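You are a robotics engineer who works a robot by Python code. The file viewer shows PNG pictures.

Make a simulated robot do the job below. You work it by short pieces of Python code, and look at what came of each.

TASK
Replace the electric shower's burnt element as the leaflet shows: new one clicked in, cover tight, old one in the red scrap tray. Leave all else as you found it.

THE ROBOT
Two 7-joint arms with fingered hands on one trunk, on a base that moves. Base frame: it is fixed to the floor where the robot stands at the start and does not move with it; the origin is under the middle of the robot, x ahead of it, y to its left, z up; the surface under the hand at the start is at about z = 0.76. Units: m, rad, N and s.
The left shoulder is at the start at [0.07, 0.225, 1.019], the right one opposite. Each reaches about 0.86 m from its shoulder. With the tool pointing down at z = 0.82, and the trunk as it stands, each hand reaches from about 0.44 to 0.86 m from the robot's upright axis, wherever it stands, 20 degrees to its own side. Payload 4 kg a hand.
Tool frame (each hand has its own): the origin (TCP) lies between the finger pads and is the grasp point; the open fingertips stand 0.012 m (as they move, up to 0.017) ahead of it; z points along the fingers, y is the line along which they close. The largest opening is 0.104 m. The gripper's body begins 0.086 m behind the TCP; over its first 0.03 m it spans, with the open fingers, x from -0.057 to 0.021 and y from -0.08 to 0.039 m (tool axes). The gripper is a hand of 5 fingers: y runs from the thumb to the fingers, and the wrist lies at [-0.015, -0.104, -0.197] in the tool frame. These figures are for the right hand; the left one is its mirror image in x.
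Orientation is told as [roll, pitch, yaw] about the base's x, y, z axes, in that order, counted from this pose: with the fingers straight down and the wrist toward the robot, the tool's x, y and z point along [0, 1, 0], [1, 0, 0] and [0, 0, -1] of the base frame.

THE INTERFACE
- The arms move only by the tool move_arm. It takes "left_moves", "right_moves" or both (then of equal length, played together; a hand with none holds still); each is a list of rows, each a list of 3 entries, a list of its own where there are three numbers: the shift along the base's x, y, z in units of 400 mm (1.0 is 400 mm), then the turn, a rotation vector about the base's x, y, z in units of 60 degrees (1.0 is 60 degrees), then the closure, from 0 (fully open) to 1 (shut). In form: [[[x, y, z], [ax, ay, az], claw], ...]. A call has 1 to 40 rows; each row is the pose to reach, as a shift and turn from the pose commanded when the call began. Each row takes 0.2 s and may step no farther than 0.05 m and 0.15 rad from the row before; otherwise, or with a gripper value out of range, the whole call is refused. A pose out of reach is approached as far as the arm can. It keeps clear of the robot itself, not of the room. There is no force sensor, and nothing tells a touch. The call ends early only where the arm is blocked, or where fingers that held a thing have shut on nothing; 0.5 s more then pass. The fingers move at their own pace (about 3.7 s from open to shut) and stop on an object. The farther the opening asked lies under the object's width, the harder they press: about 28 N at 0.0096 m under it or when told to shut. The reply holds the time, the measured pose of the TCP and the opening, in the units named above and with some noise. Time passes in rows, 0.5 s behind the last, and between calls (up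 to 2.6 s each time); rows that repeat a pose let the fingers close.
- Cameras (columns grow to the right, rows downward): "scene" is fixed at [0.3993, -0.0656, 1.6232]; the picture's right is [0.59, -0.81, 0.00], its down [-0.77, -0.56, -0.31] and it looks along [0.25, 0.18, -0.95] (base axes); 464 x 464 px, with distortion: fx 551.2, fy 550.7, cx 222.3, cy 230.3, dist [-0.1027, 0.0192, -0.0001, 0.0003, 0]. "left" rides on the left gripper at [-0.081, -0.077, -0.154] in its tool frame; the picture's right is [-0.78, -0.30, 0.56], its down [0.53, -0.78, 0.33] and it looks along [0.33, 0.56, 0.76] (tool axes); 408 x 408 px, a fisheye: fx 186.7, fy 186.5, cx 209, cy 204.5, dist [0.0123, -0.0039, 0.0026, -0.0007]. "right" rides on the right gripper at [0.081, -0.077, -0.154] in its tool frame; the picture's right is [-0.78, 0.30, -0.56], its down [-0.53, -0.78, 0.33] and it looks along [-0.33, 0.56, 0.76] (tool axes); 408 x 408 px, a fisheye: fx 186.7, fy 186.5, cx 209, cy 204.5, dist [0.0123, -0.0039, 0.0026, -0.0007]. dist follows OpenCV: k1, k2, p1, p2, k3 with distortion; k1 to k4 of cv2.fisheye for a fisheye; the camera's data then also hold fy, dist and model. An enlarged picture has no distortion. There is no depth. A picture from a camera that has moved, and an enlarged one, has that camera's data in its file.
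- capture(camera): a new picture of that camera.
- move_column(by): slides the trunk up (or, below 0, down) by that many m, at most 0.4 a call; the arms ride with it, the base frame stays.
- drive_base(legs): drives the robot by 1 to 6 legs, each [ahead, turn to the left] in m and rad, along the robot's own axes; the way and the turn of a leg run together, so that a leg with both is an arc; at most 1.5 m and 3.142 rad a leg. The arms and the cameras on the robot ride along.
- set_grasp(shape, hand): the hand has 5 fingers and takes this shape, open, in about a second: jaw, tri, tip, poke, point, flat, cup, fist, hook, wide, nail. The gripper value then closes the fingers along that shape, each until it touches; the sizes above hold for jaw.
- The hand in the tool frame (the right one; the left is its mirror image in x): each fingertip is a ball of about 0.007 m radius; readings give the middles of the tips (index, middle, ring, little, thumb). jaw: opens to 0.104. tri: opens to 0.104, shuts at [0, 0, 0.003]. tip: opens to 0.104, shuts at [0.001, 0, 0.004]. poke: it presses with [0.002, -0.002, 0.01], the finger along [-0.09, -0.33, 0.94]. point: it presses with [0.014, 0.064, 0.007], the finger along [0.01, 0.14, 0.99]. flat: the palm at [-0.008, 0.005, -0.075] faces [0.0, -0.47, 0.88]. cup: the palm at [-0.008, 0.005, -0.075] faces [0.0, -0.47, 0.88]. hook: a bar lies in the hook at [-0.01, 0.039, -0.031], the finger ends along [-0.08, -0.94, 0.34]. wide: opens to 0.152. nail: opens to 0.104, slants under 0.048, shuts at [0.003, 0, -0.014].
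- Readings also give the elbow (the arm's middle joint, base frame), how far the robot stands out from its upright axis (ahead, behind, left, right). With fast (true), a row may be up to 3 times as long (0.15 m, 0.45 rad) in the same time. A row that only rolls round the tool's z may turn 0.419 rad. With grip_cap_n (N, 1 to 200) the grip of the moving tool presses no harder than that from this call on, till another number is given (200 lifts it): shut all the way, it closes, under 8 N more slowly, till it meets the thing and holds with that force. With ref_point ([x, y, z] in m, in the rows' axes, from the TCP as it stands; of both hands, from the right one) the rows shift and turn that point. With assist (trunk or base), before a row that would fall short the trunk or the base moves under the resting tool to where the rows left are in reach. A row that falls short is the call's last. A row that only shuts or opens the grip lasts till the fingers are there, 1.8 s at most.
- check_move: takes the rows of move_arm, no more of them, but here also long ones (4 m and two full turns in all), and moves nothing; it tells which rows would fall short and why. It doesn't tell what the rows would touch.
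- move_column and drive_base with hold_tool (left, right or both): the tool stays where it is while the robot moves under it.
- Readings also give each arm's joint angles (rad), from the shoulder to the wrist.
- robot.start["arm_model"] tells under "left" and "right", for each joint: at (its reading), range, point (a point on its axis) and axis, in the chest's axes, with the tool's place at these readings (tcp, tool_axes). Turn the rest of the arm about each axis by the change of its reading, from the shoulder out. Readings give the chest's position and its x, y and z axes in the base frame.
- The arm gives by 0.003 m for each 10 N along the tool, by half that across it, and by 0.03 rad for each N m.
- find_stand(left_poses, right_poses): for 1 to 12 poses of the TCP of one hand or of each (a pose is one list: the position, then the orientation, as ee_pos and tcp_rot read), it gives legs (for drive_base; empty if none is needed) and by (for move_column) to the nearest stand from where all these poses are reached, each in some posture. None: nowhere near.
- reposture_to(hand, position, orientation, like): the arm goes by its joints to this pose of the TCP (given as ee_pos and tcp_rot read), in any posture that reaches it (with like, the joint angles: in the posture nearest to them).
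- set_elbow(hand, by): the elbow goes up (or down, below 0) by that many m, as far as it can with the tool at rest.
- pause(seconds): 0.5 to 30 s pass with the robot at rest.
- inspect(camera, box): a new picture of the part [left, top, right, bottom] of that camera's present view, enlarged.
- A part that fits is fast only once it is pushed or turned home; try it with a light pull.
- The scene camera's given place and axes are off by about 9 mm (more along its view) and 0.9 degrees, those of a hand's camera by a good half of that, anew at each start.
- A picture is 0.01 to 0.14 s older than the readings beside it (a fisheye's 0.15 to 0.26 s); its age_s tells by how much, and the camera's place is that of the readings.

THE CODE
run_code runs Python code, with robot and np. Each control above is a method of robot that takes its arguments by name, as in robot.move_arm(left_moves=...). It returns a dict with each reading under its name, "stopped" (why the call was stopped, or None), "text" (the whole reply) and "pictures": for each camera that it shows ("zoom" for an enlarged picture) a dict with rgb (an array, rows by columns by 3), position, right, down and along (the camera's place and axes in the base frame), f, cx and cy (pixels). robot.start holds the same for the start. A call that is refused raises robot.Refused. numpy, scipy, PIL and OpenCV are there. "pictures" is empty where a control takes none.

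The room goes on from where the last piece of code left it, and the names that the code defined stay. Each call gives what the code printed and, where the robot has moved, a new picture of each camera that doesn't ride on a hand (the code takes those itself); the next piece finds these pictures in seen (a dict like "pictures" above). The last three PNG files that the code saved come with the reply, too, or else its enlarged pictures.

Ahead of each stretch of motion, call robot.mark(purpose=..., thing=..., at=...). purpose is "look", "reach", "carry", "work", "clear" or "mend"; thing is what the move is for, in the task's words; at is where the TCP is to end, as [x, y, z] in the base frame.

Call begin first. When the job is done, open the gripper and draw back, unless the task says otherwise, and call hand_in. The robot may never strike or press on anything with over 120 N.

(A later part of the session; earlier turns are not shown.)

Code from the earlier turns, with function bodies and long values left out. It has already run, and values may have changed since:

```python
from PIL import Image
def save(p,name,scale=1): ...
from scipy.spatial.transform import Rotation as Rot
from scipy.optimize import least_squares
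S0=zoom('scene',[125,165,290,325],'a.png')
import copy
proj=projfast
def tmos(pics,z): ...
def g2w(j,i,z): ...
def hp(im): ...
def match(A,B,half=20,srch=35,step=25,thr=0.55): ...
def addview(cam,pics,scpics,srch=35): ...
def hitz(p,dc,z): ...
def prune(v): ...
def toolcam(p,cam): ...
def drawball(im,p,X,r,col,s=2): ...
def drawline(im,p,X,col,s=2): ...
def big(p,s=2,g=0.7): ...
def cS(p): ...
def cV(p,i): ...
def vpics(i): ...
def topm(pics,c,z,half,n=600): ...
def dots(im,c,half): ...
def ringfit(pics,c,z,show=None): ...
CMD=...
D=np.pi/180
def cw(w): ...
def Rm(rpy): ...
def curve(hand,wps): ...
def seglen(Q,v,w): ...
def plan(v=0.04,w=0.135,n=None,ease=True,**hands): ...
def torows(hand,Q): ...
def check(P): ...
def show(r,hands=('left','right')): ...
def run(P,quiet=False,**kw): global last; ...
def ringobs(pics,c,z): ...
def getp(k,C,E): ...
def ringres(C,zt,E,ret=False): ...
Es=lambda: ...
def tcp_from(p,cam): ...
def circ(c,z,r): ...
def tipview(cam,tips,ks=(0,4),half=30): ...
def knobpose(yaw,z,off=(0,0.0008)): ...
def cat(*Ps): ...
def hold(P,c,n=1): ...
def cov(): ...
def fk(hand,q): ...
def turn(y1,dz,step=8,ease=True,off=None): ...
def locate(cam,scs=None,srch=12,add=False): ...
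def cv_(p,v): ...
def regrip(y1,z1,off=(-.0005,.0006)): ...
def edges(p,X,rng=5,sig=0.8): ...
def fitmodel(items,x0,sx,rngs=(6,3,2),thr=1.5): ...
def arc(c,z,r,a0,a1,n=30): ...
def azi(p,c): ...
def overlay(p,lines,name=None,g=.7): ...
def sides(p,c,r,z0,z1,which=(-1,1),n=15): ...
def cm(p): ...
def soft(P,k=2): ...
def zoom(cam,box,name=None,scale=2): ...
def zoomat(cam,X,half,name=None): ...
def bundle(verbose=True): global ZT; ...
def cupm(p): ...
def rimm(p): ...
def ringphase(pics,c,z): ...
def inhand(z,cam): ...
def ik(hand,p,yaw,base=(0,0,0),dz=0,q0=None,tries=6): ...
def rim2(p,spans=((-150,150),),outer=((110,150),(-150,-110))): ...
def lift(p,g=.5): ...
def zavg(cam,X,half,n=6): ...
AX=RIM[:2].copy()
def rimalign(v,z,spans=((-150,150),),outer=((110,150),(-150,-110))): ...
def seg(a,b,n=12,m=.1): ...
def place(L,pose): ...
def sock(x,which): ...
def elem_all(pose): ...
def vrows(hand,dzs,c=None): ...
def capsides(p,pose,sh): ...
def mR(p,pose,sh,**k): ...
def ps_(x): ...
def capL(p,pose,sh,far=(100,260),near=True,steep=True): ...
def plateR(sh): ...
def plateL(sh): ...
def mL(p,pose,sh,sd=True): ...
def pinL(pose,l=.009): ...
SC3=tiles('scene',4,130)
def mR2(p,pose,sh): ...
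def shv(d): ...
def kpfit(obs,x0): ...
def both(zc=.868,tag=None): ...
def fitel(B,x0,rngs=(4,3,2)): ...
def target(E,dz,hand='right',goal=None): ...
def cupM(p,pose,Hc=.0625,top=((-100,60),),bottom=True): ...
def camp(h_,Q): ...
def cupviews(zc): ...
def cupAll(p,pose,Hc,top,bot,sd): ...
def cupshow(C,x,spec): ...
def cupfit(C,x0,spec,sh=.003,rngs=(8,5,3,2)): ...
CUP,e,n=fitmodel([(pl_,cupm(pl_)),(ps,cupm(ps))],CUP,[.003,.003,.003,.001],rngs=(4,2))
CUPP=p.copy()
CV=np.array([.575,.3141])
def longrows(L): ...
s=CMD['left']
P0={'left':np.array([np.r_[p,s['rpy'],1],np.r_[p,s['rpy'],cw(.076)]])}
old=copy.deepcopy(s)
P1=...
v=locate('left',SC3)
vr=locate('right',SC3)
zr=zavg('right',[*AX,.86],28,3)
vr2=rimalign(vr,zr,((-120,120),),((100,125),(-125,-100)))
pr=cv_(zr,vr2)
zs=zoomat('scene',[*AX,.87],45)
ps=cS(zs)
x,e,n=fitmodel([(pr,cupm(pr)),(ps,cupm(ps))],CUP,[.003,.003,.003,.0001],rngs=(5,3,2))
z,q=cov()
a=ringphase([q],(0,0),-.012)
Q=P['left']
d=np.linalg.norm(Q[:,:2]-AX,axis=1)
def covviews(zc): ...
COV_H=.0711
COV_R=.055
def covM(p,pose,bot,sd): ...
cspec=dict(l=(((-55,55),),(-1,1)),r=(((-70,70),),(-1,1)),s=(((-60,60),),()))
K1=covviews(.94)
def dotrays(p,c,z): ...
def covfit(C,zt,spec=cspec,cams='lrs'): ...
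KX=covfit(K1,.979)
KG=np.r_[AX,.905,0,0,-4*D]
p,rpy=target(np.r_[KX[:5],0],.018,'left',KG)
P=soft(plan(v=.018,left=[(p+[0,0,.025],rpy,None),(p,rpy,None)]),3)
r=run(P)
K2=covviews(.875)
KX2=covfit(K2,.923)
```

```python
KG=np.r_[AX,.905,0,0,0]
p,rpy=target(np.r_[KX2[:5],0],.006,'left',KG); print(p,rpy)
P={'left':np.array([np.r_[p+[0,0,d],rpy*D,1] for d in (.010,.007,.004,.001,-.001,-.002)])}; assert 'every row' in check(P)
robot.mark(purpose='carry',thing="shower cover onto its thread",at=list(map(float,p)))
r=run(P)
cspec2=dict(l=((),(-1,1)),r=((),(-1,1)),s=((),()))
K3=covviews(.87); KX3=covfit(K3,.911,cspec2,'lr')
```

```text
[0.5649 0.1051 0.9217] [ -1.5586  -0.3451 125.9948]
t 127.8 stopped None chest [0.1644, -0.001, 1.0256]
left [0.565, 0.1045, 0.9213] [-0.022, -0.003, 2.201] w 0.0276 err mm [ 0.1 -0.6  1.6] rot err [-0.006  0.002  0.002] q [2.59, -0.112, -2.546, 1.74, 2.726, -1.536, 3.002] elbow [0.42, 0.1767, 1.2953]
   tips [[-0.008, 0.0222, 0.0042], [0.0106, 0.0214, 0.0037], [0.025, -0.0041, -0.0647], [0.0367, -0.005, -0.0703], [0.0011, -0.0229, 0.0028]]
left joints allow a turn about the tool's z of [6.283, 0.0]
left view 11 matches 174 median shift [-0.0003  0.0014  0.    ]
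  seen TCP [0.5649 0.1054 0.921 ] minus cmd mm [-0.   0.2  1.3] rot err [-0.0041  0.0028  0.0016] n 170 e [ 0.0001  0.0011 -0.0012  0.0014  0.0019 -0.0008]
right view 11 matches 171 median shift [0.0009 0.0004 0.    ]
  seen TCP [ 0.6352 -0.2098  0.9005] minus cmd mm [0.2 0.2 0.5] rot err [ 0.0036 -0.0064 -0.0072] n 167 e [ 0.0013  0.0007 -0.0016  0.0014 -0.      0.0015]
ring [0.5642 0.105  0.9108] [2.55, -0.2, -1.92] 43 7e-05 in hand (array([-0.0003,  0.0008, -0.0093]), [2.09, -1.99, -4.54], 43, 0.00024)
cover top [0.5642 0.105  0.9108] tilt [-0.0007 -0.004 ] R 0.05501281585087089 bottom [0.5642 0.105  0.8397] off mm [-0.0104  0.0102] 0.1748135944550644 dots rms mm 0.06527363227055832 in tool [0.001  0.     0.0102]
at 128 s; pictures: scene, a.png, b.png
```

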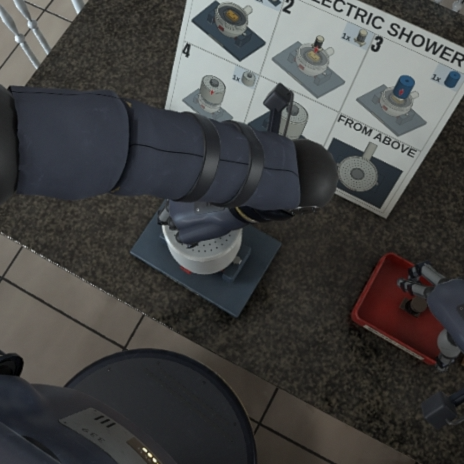

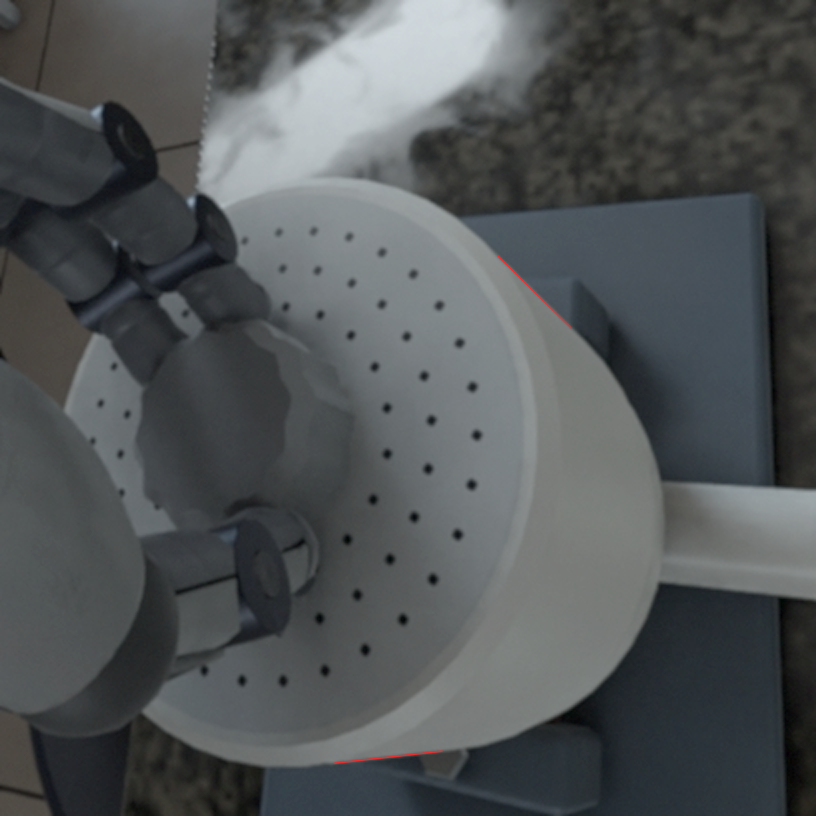

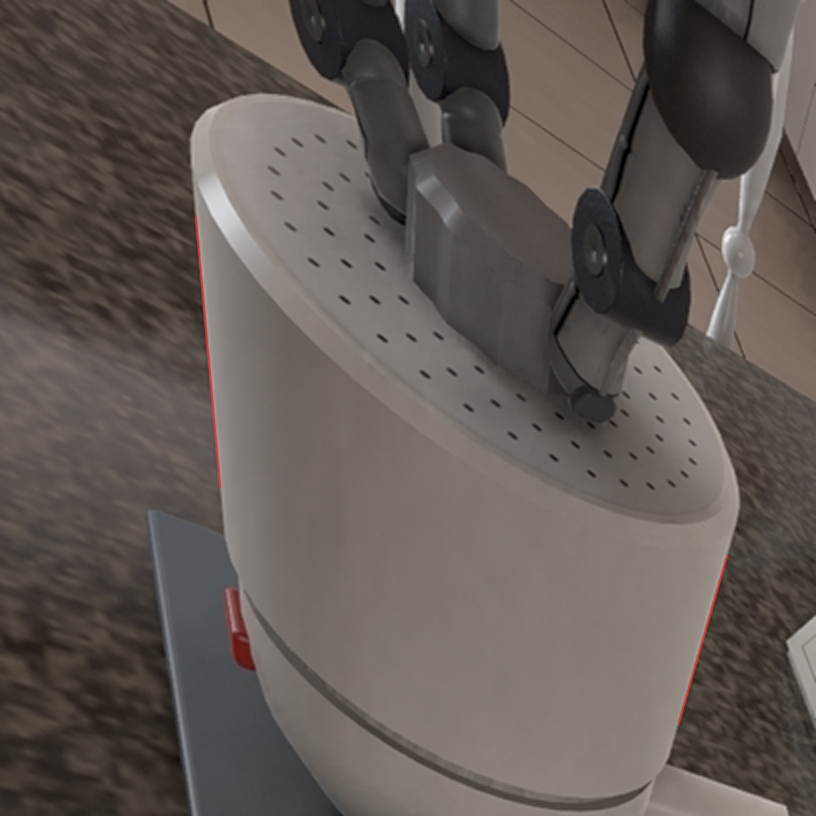

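```python
def turn2(y1,dz,step=8):
    s=CMD['left']; y0=s['rpy'][2]/D; n=int(np.ceil(abs(y1-y0)/step))+2
    k=np.arange(1,n+1); wt=np.minimum(1,np.minimum(k,n+1-k)/3); u=np.cumsum(wt)/wt.sum(); c=np.r_[AX,0]
    return {'left':np.array([np.r_[c+Rot.from_euler('z',(y1-y0)*a*D).apply(s['p']-c)+[0,0,dz*a],s['rpy'][:2],(y0+(y1-y0)*a)*D,s['c']] for a in u])}
PH0=np.array(ringphase([cS(S0)],AX,.905)[1]); print('tight as found',ringphase([cS(S0)],AX,.905),ringphase(vpics(2),AX,.905))
def theta(ph,guess):
    t=guess+np.arange(-85,85,.05); NN=np.array([20,26,32]); sc=np.cos((np.array(ph)-PH0-t[:,None])*NN*D).sum(1); return round(float(t[sc.argmax()]),1),round(float(sc.max()),2)
def state(guess,zt):
    z,q=cov(); save(z,'a.png',2); a=ringphase([q],(0,0),-.011); v=locate('left',SC3,18); X=ringphase([cv_(z,v)],AX,zt)
    th=theta(X[1],guess); print('in hand',a,'\nworld',X,'angle from tight as found',th); return a,X,th[0]
P=turn2(-144,-.002); print(len(P['left']),check(P)); assert 'every row' in check(P)
robot.mark(purpose='work',thing="shower cover (screw on)",at=list(map(float,P['left'][-1,:3])))
r=run(P); a,X,th=state(464,.9085)
```

```text
tight as found (array([0.5646, 0.1055, 0.9035]), [6.13, -0.78, -5.11], 78, 6e-05) (array([0.5644, 0.1049, 0.9045]), [6.21, -0.7, -5.07], 64, 0.00011)
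36 every row is in reach
t 135.3 stopped None chest [0.1648, -0.0011, 1.0261]
left [0.5643, 0.1039, 0.9191] [-0.021, -0.012, -2.508] w 0.0265 err mm [ 0.3 -1.8  1.4] rot err [-0.009  0.001  0.005] q [1.866, 0.668, -1.691, 1.745, 2.463, -1.527, -1.442] elbow [0.4971, 0.4142, 1.1033]
   tips [[-0.0089, 0.021, 0.0044], [0.0088, 0.0214, 0.0037], [0.025, -0.0041, -0.0647], [0.0367, -0.005, -0.0703], [-0.0015, -0.0239, 0.0029]]
left joints allow a turn about the tool's z of [1.92, -4.712]
left view 11 matches 88 median shift [-0.0017  0.0045  0.    ]
  seen TCP [0.5643 0.1044 0.9189] minus cmd mm [ 0.2 -1.3  1.2] rot err [-0.0058  0.0046  0.0447] n 88 e [-0.003  -0.0002  0.0001  0.0019  0.0015  0.0384]
in hand (array([-0.0007, -0.0002, -0.01  ]), [4.18, 0.01, -2.56], 44, 0.00024) 
world (array([0.5644, 0.1049, 0.9085]), [7.24, -2.54, 2.7], 45, 9e-05) angle from tight as found (469.0, 3.0)
at 135 s; pictures: scene, a.png
```

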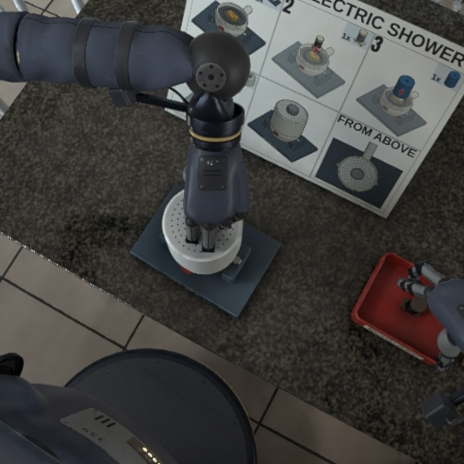

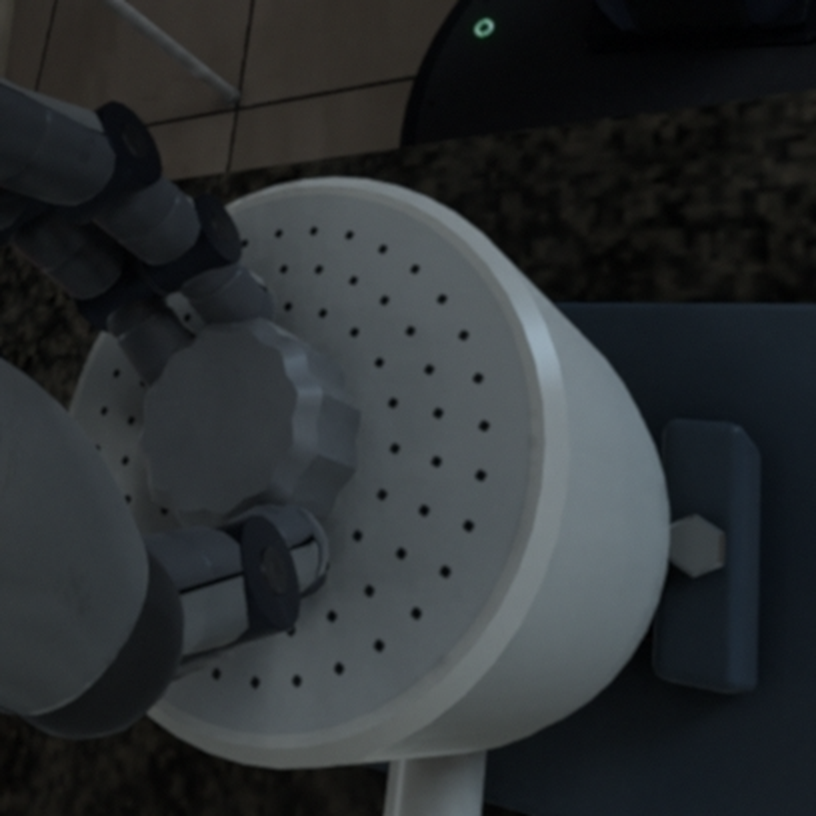

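```python
def regrip2(y1,ztop,off=(-.0005,.0004),step=15):
    s=CMD['left']; o=cw(.054); y0=s['rpy'][2]/D; sg=np.sign(y1-y0); zu=ztop+.0145; zg=ztop+.012
    rows=[np.r_[s['p']+[0,0,.0015],s['rpy'],s['c']],np.r_[s['p']+[0,0,.0015],s['rpy'],o],np.r_[knobpose(y0+sg*3,zu,off),0,0,(y0+sg*3)*D,o]]
    a,b=y0+sg*11,y1-sg*13; n=int(np.ceil(abs(b-a)/step))
    for y in np.linspace(a,b,n+1): rows.append(np.r_[knobpose(y,zu,off),0,0,y*D,o])
    rows+=[np.r_[knobpose(y1-sg*5,zu-.001,off),0,0,(y1-sg*5)*D,o],np.r_[knobpose(y1,zg,off),0,0,y1*D,o]]
    return hold({'left':np.array(rows)},1.0,1)
P=regrip2(127,.9085); print(len(P['left']),check(P)); assert 'every row' in check(P)
robot.mark(purpose='work',thing="shower cover (regrip for the next screwing stroke)",at=list(map(float,P['left'][-1,:3])))
r=run(P); a,X,th=state(466,.9085)
assert r['left_width']>.02 and abs(a[0][2]+.012)<.002 and not r['stopped']
P=turn2(-145,-.003); print(len(P['left']),check(P)); assert 'every row' in check(P)
robot.mark(purpose='work',thing="shower cover (screw on)",at=list(map(float,P['left'][-1,:3])))
r=run(P); a,X,th=state(th-272,.906)
```

```text
24 every row is in reach
t 142.7 stopped None chest [0.1654, -0.0005, 1.0276]
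left [0.565, 0.1042, 0.9192] [-0.003, 0.001, 2.213] w 0.0283 err mm [ 1.  -0.2 -1.3] rot err [ 0.001 -0.003 -0.004] q [2.566, -0.087, -2.534, 1.733, 2.721, -1.546, 3.018] elbow [0.4278, 0.1876, 1.2917]
   tips [[-0.0088, 0.0216, 0.0045], [0.0087, 0.0224, 0.0038], [0.0244, -0.0063, -0.0605], [0.0354, -0.0068, -0.0664], [0.0001, -0.0227, 0.0028]]
left joints allow a turn about the tool's z of [6.283, 0.0]
left view 11 matches 168 median shift [-0.0003  0.0017  0.    ]
  seen TCP [0.5644 0.1049 0.9194] minus cmd mm [ 0.3  0.5 -1.1] rot err [ 0.0015  0.0002 -0.0032] n 163 e [ 0.0003  0.0021  0.0007 -0.0013  0.0013  0.0011]
in hand (array([ 0.0002,  0.0002, -0.0109]), [3.16, 5.95, -3.53], 45, 9e-05) 
world (array([0.5641, 0.105 , 0.9085]), [4.04, -5.67, -0.43], 45, 8e-05) angle from tight as found (465.9, 3.0)
36 every row is in reach
t 150.2 stopped None chest [0.1654, -0.0005, 1.0271]
left [0.5649, 0.1047, 0.9179] [0.005, -0.002, -2.53] w 0.025 err mm [ 0.1 -0.1  0.4] rot err [-0.005 -0.001  0.001] q [1.857, 0.677, -1.679, 1.761, 2.445, -1.522, -1.464] elbow [0.4949, 0.4208, 1.1029]
   tips [[-0.0086, 0.0213, 0.0045], [0.0082, 0.0222, 0.0038], [0.025, -0.0046, -0.0657], [0.0368, -0.005, -0.0701], [0.0001, -0.0227, 0.0028]]
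left joints allow a turn about the tool's z of [1.92, -4.712]
left view 11 matches 82 median shift [-0.0041  0.0083  0.    ]
  seen TCP [0.5647 0.1048 0.9174] minus cmd mm [-0.1  0.  -0.1] rot err [-0.0051  0.0013  0.0484] n 81 e [-0.0057  0.0028  0.0001  0.0016  0.0023  0.0476]
in hand (array([ 0.0003, -0.0001, -0.0114]), [3.21, 5.99, -3.55], 46, 8e-05) 
world (array([0.5644, 0.1048, 0.9063]), [4.98, 2.22, 0.48], 46, 7e-05) angle from tight as found (196.8, 3.0)
at 150 s; pictures: scene, a.png
```

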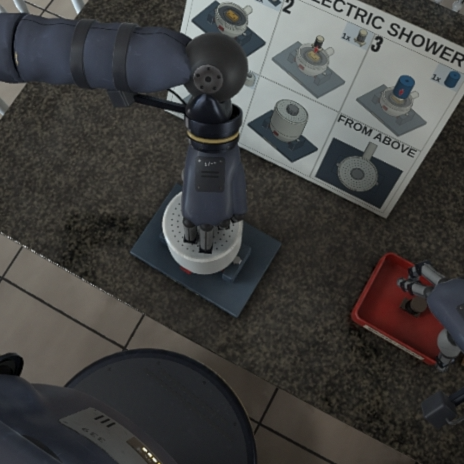

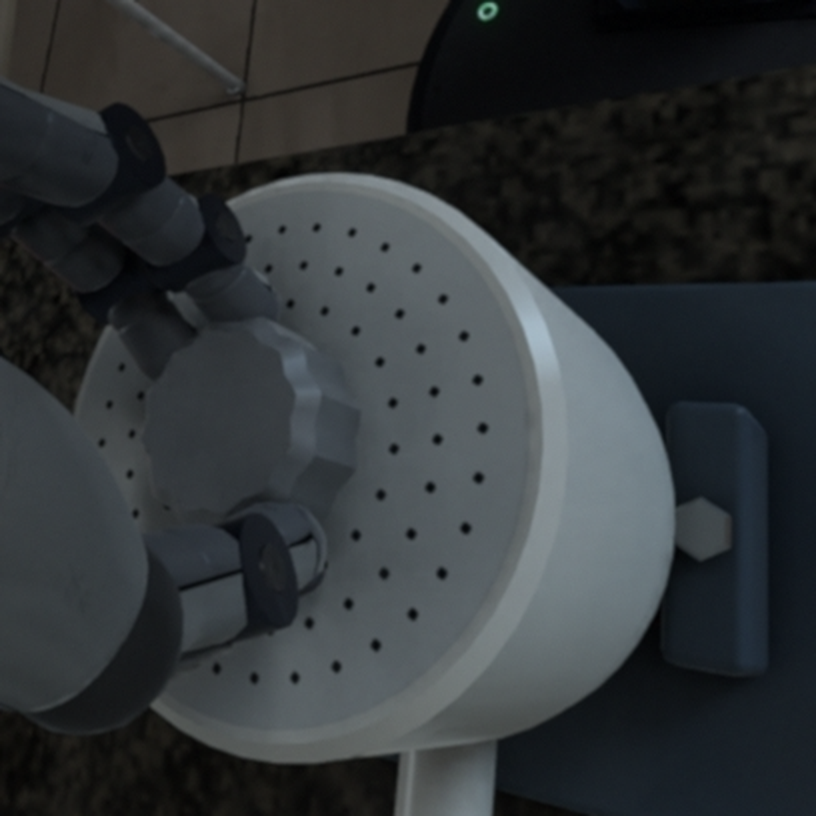

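```python
P=regrip2(95,.9066); assert 'every row' in check(P)
robot.mark(purpose='work',thing="shower cover (regrip for the last screwing stroke)",at=list(map(float,P['left'][-1,:3])))
r=run(P); a,X,th=state(194,.9063); TH3=th
assert r['left_width']>.02 and abs(a[0][2]+.012)<.002 and not r['stopped']
P=soft(turn2(95-th-4,-.0025),3); print(len(P['left']),check(P)); assert 'every row' in check(P)
robot.mark(purpose='work',thing="shower cover (screw tight)",at=list(map(float,P['left'][-1,:3])))
r=run(P); a,X,th=state(0,.905)
```

```text
t 157.2 stopped None chest [0.1657, -0.0004, 1.0271]
left [0.5645, 0.1043, 0.9181] [-0.002, 0.003, 1.65] w 0.0286 err mm [ 0.8 -0.2 -0.5] rot err [-0.003 -0.002 -0.008] q [2.435, 0.124, -2.197, 1.908, 2.232, -1.632, 2.939] elbow [0.4583, 0.2489, 1.2707]
   tips [[-0.0089, 0.0221, 0.0046], [0.0094, 0.022, 0.0029], [0.0248, -0.0075, -0.0607], [0.0367, -0.0078, -0.0666], [0.0001, -0.0227, 0.0028]]
left joints allow a turn about the tool's z of [6.109, -0.524]
left view 11 matches 158 median shift [0.0003 0.0012 0.    ]
  seen TCP [0.5646 0.1047 0.9171] minus cmd mm [ 0.9  0.2 -1.5] rot err [ 0.0001 -0.0015 -0.0062] n 151 e [ 0.001   0.0019 -0.0006 -0.0012  0.0021  0.0009]
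in hand (array([ 0.0002,  0.0002, -0.0104]), [-2.41, 1.66, 4.29], 40, 0.00015) 
world (array([0.5643, 0.1049, 0.9067]), [2.27, -0.61, -2.31], 40, 0.00015) angle from tight as found (194.0, 3.0)
29 every row is in reach
t 163.3 stopped None chest [0.1645, 0.0006, 1.0252]
left [0.5663, 0.1048, 0.9161] [0.001, -0.006, -1.785] w 0.0265 err mm [ 1.5 -0.5  0. ] rot err [-0.006  0.     0.013] q [2.005, 0.888, -1.819, 2.004, 2.32, -1.068, -0.834] elbow [0.4399, 0.4709, 1.1148]
   tips [[-0.0084, 0.0219, 0.0037], [0.0103, 0.0202, 0.0037], [0.025, -0.004, -0.0659], [0.0367, -0.0047, -0.0705], [-0.0074, -0.023, 0.0033]]
left joints allow a turn about the tool's z of [2.618, -4.014]
left view 11 matches 103 median shift [-0.0002  0.0007  0.    ]
  seen TCP [0.5666 0.1047 0.916 ] minus cmd mm [ 1.8 -0.5 -0.1] rot err [-0.0076 -0.0014  0.0134] n 99 e [-0.0005  0.0011 -0.0004 -0.0012 -0.0008  0.0007]
in hand (array([ 0.0003, -0.0022, -0.0117]), [-3.77, 4.51, -1.59], 44, 9e-05) 
world (array([0.5643, 0.105 , 0.9047]), [2.0, -0.76, -2.48], 44, 7e-05) angle from tight as found (13.8, 3.0)
at 163 s; pictures: scene, a.png
```

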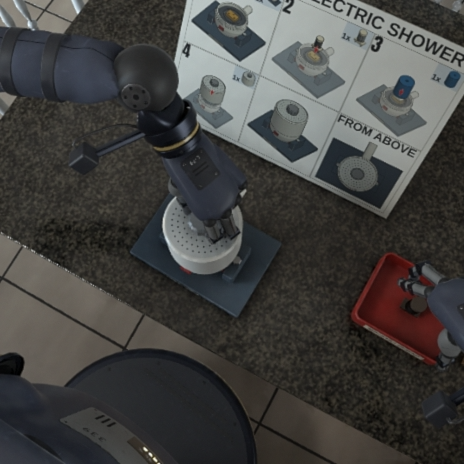

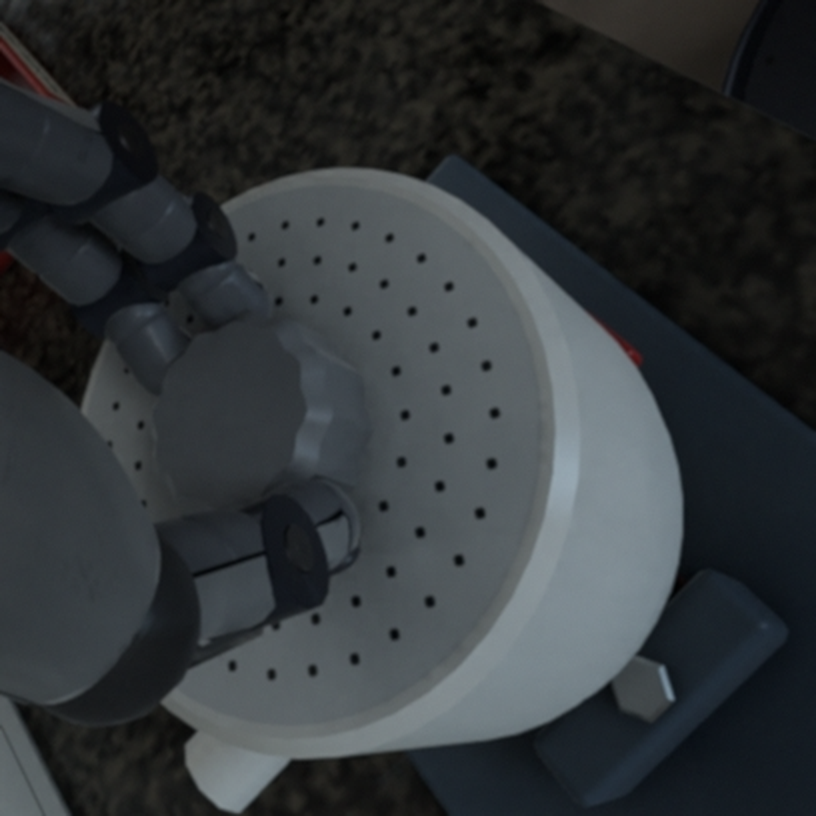

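```python
P=soft(turn2(CMD['left']['rpy'][2]/D-10,0,5),3); assert 'every row' in check(P)
robot.mark(purpose='work',thing="shower cover (screw tight)",at=list(map(float,P['left'][-1,:3])))
r=run(P); a,X,th=state(10,.905)
zr=zavg('right',[*AX,.85],30,3); overlay(zr,[],'b.png')
```

```text
t 164.7 stopped None chest [0.1649, 0.0002, 1.0255]
left [0.5635, 0.105, 0.9162] [0.004, -0.004, -1.956] w 0.0259 err mm [-1.3 -0.1  0.1] rot err [-0.005 -0.002  0.016] q [1.979, 0.846, -1.801, 1.95, 2.384, -1.157, -1.011] elbow [0.4494, 0.4592, 1.1168]
   tips [[-0.0099, 0.0212, 0.0042], [0.0098, 0.0208, 0.0042], [0.025, -0.004, -0.0659], [0.0367, -0.0047, -0.0705], [-0.0074, -0.0218, 0.0027]]
left joints allow a turn about the tool's z of [2.443, -4.189]
left view 11 matches 89 median shift [0.001  0.0007 0.    ]
  seen TCP [0.5633 0.1049 0.9159] minus cmd mm [-1.5 -0.2 -0.2] rot err [-0.0057 -0.0022  0.0187] n 85 e [ 0.0004  0.0008  0.0001  0.0001 -0.001   0.0035]
in hand (array([-0.0002,  0.001 , -0.0116]), [6.17, 0.27, -3.07], 45, 0.00016) 
world (array([0.5643, 0.1049, 0.9046]), [2.18, -0.88, -2.49], 45, 0.00014) angle from tight as found (13.8, 3.0)
at 165 s; pictures: scene, a.png, b.png
```

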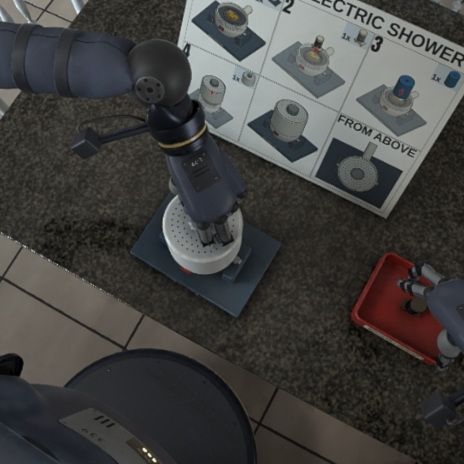

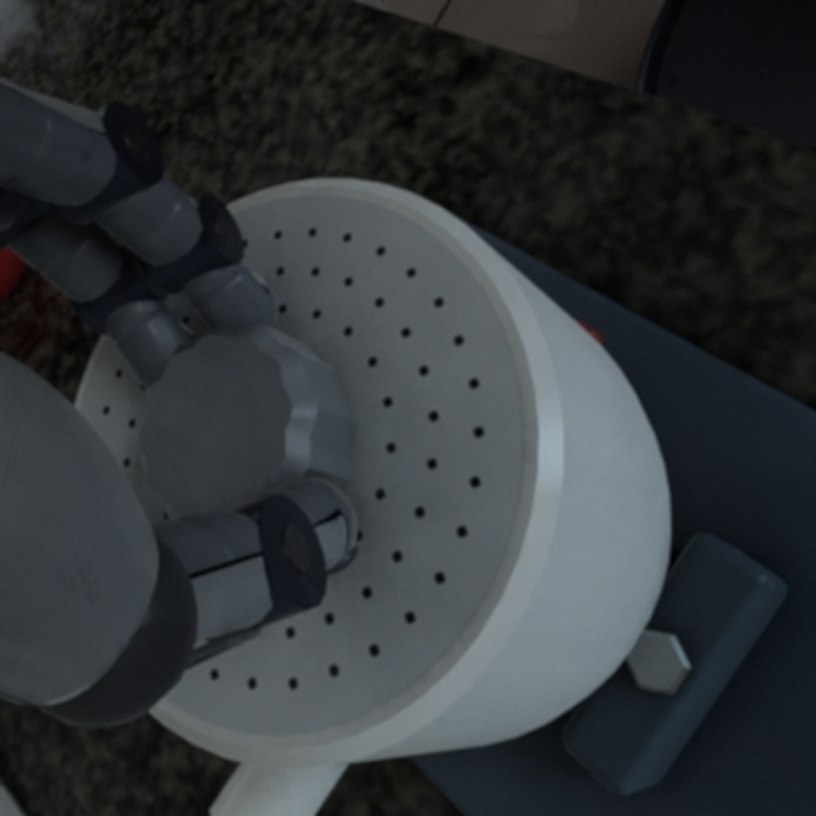

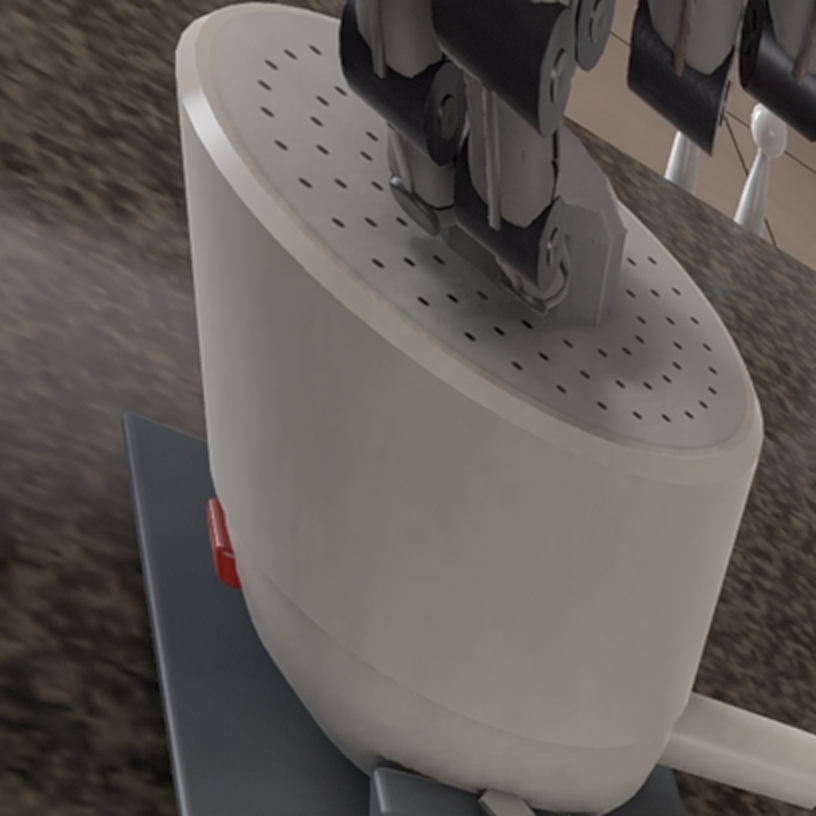

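```python
s=CMD['left']; P0={'left':np.array([np.r_[s['p'],s['rpy'],cw(.06)]])}
c0=s['c']; s['c']=cw(.06)
P1=plan(v=.035,left=[([AX[0],AX[1]+.002,.96],-108,None),([.56,.20,.99],-75,cw(.09)),([.56,.34,.985],-40,0)])
s['c']=c0; P=cat(P0,P1); assert 'every row' in check(P)
robot.mark(purpose='clear',thing="shower cover",at=[.56,.34,.985])
r=run(P)
SE=zoom('scene',[125,165,290,325]); print('cover now',ringphase([cS(SE)],AX,.905),'as found',ringphase([cS(S0)],AX,.905))
v=locate('left',SC3); z=zoomat('left',[*AX,.87],45); print(ringphase([cv_(z,v)],AX,.905)); overlay(z,[],'c.png')
Image.fromarray(np.hstack([big(S0),big(SE)])).save('a.png')
F=robot.capture(camera='scene')['pictures']['scene']; Fr=robot.capture(camera='right')['pictures']['right']
Image.fromarray(np.hstack([big(F)[:816],big(Fr)])).save('b.png')
```

```text
t 168.9 stopped None chest [0.1654, 0.0005, 1.0259]
left [0.5599, 0.3414, 0.9852] [-0.004, -0.004, -0.701] w 0.1008 err mm [-0.1  1.4  0.2] rot err [-0.006 -0.    -0.003] q [2.32, 1.574, -1.773, 2.087, 1.936, -1.396, -0.106] elbow [0.2508, 0.5549, 1.0368]
   tips [[-0.0086, 0.0582, 0.0026], [0.0094, 0.0596, 0.0036], [0.0246, -0.0074, -0.0549], [0.0365, -0.0085, -0.0617], [-0.0007, -0.0595, 0.0025]]
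left joints allow a turn about the tool's z of [2.793, -2.967]
cover now (array([0.5646, 0.1055, 0.9035]), [2.03, -0.74, -2.47], 78, 6e-05) as found (array([0.5646, 0.1055, 0.9035]), [6.13, -0.78, -5.11], 78, 6e-05)
left view 11 matches 128 median shift [-0.0014 -0.0016  0.    ]
  seen TCP [0.5602 0.3352 0.984 ] minus cmd mm [ 0.2 -4.8 -1. ] rot err [-0.0021  0.0004 -0.0219] n 125 e [ 0.0007 -0.0032 -0.0008  0.0062  0.0011 -0.0182]
(array([0.5643, 0.1047, 0.9046]), [1.96, -0.75, -2.49], 68, 7e-05)
at 169 s; pictures: scene, c.png, a.png, b.png
```

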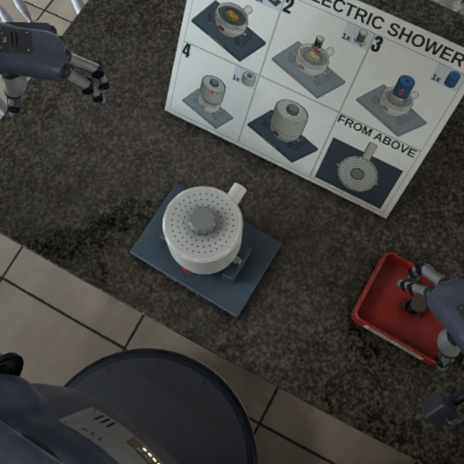

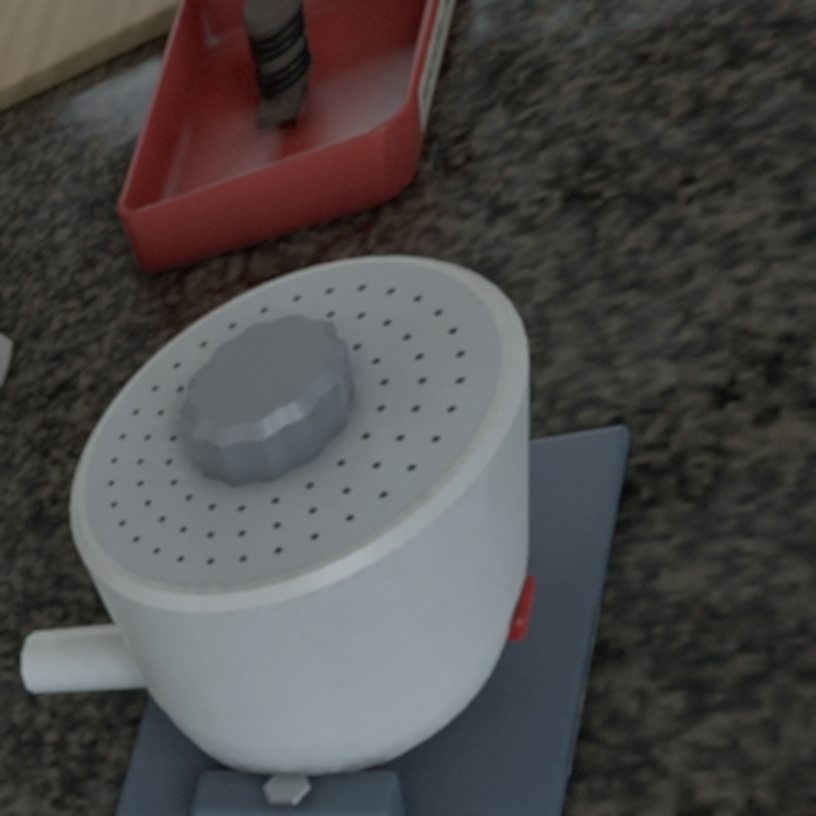

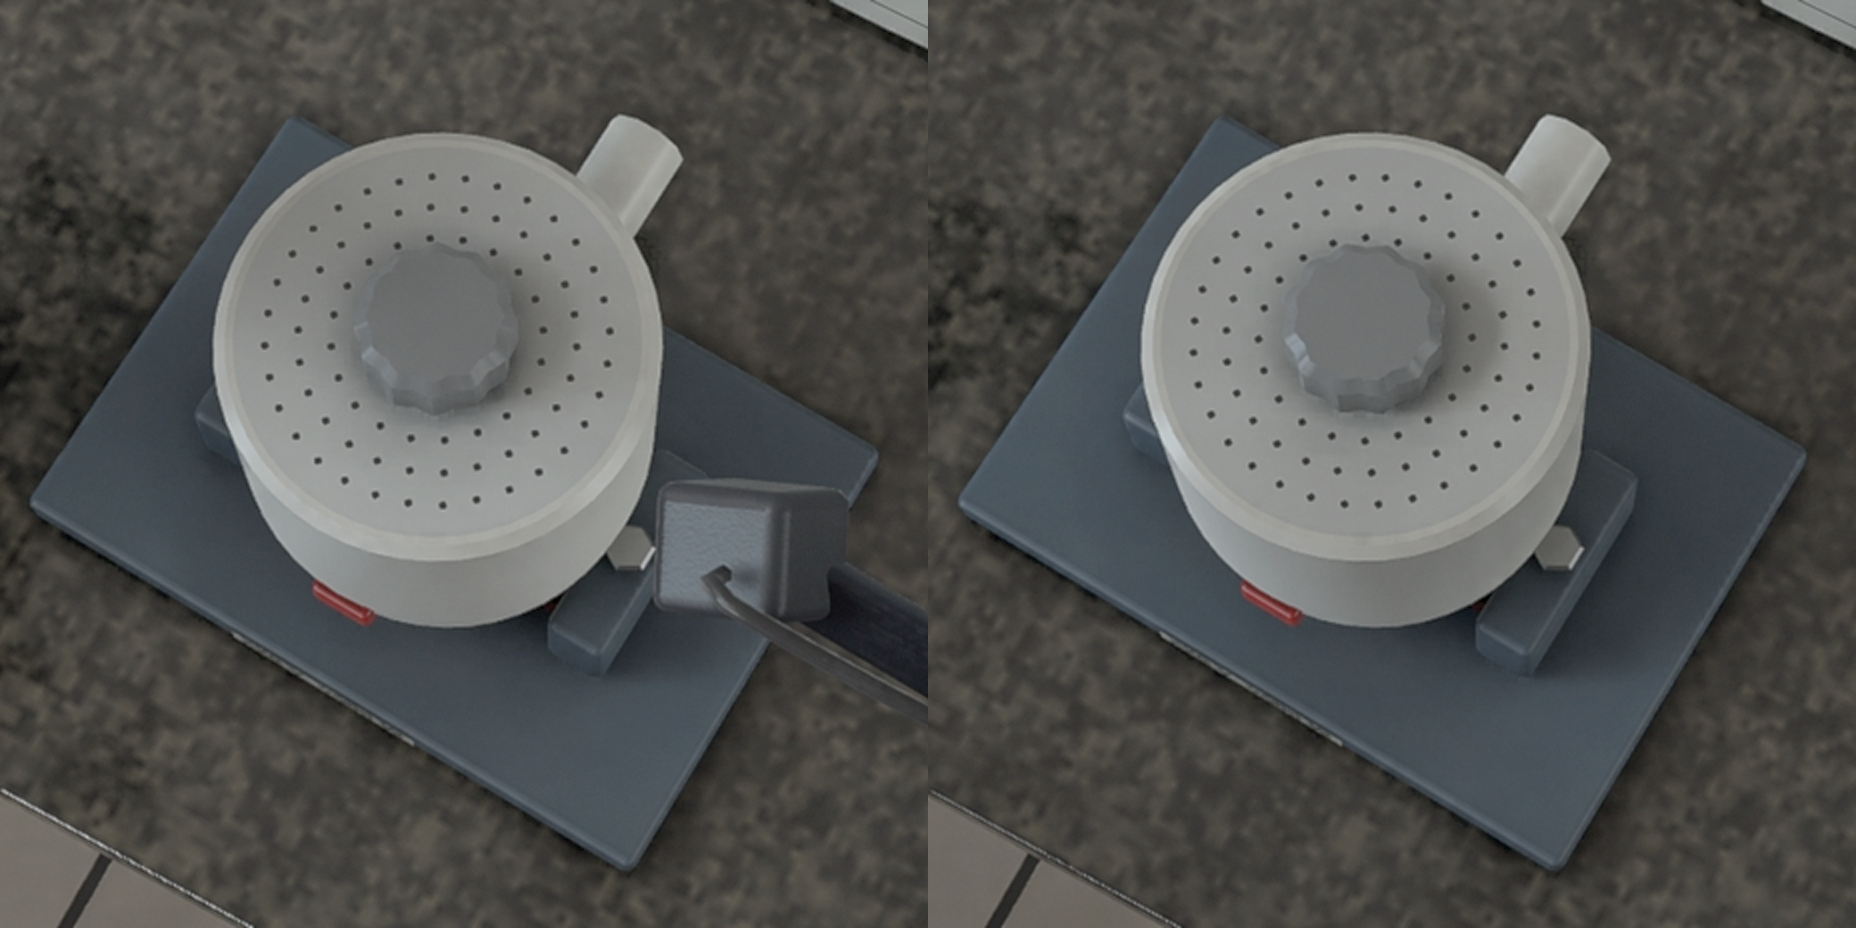

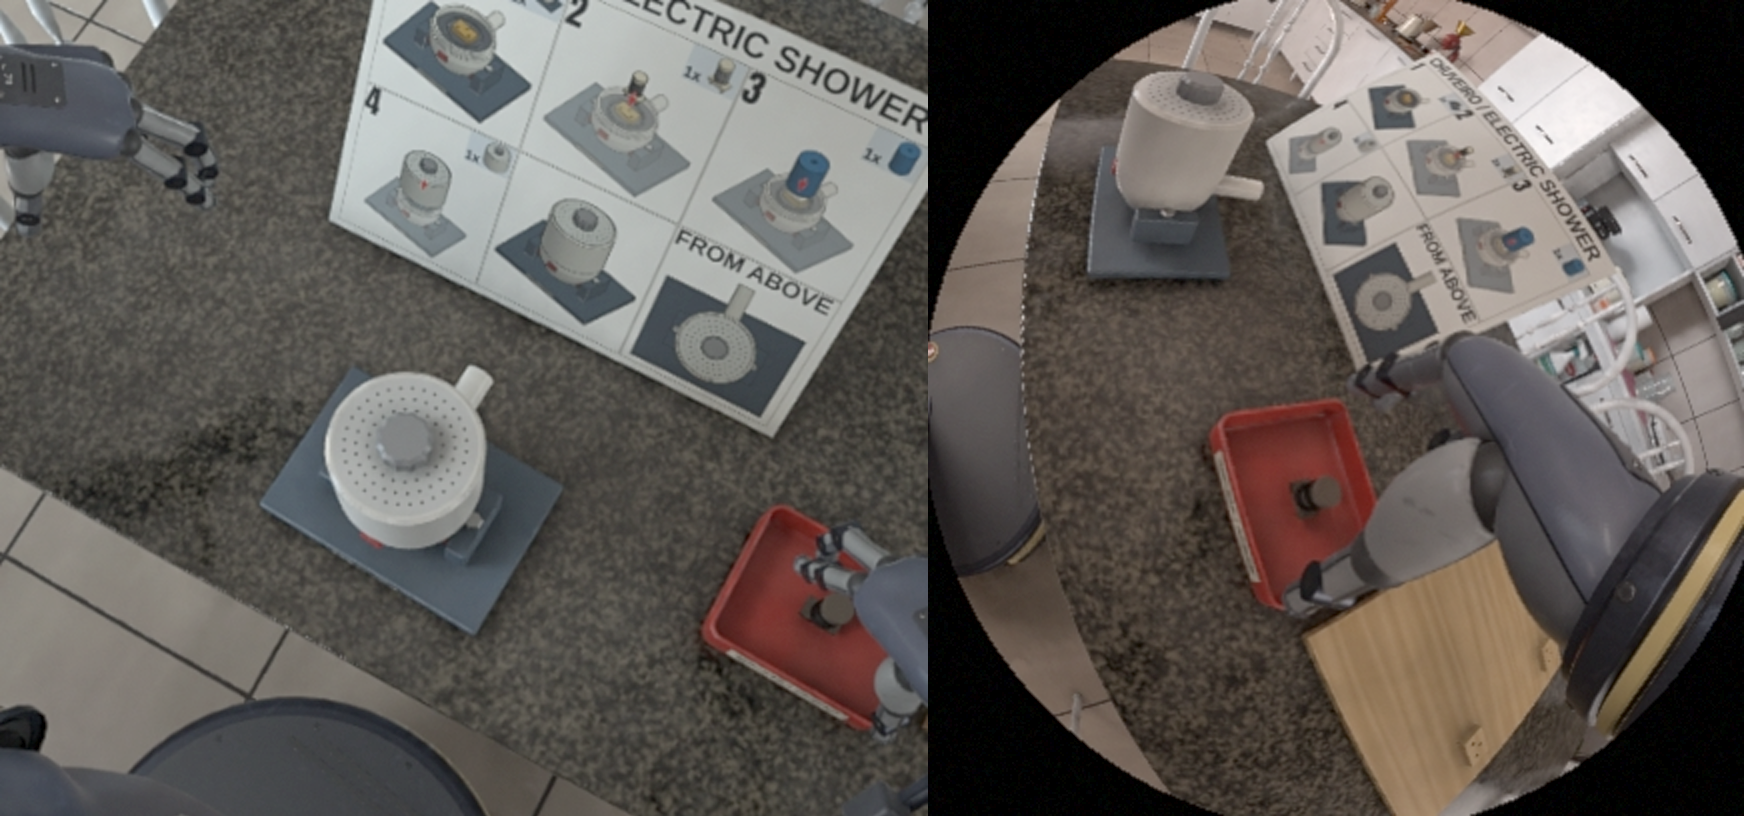

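Request:
hand_in()

```text
Handed in.
```

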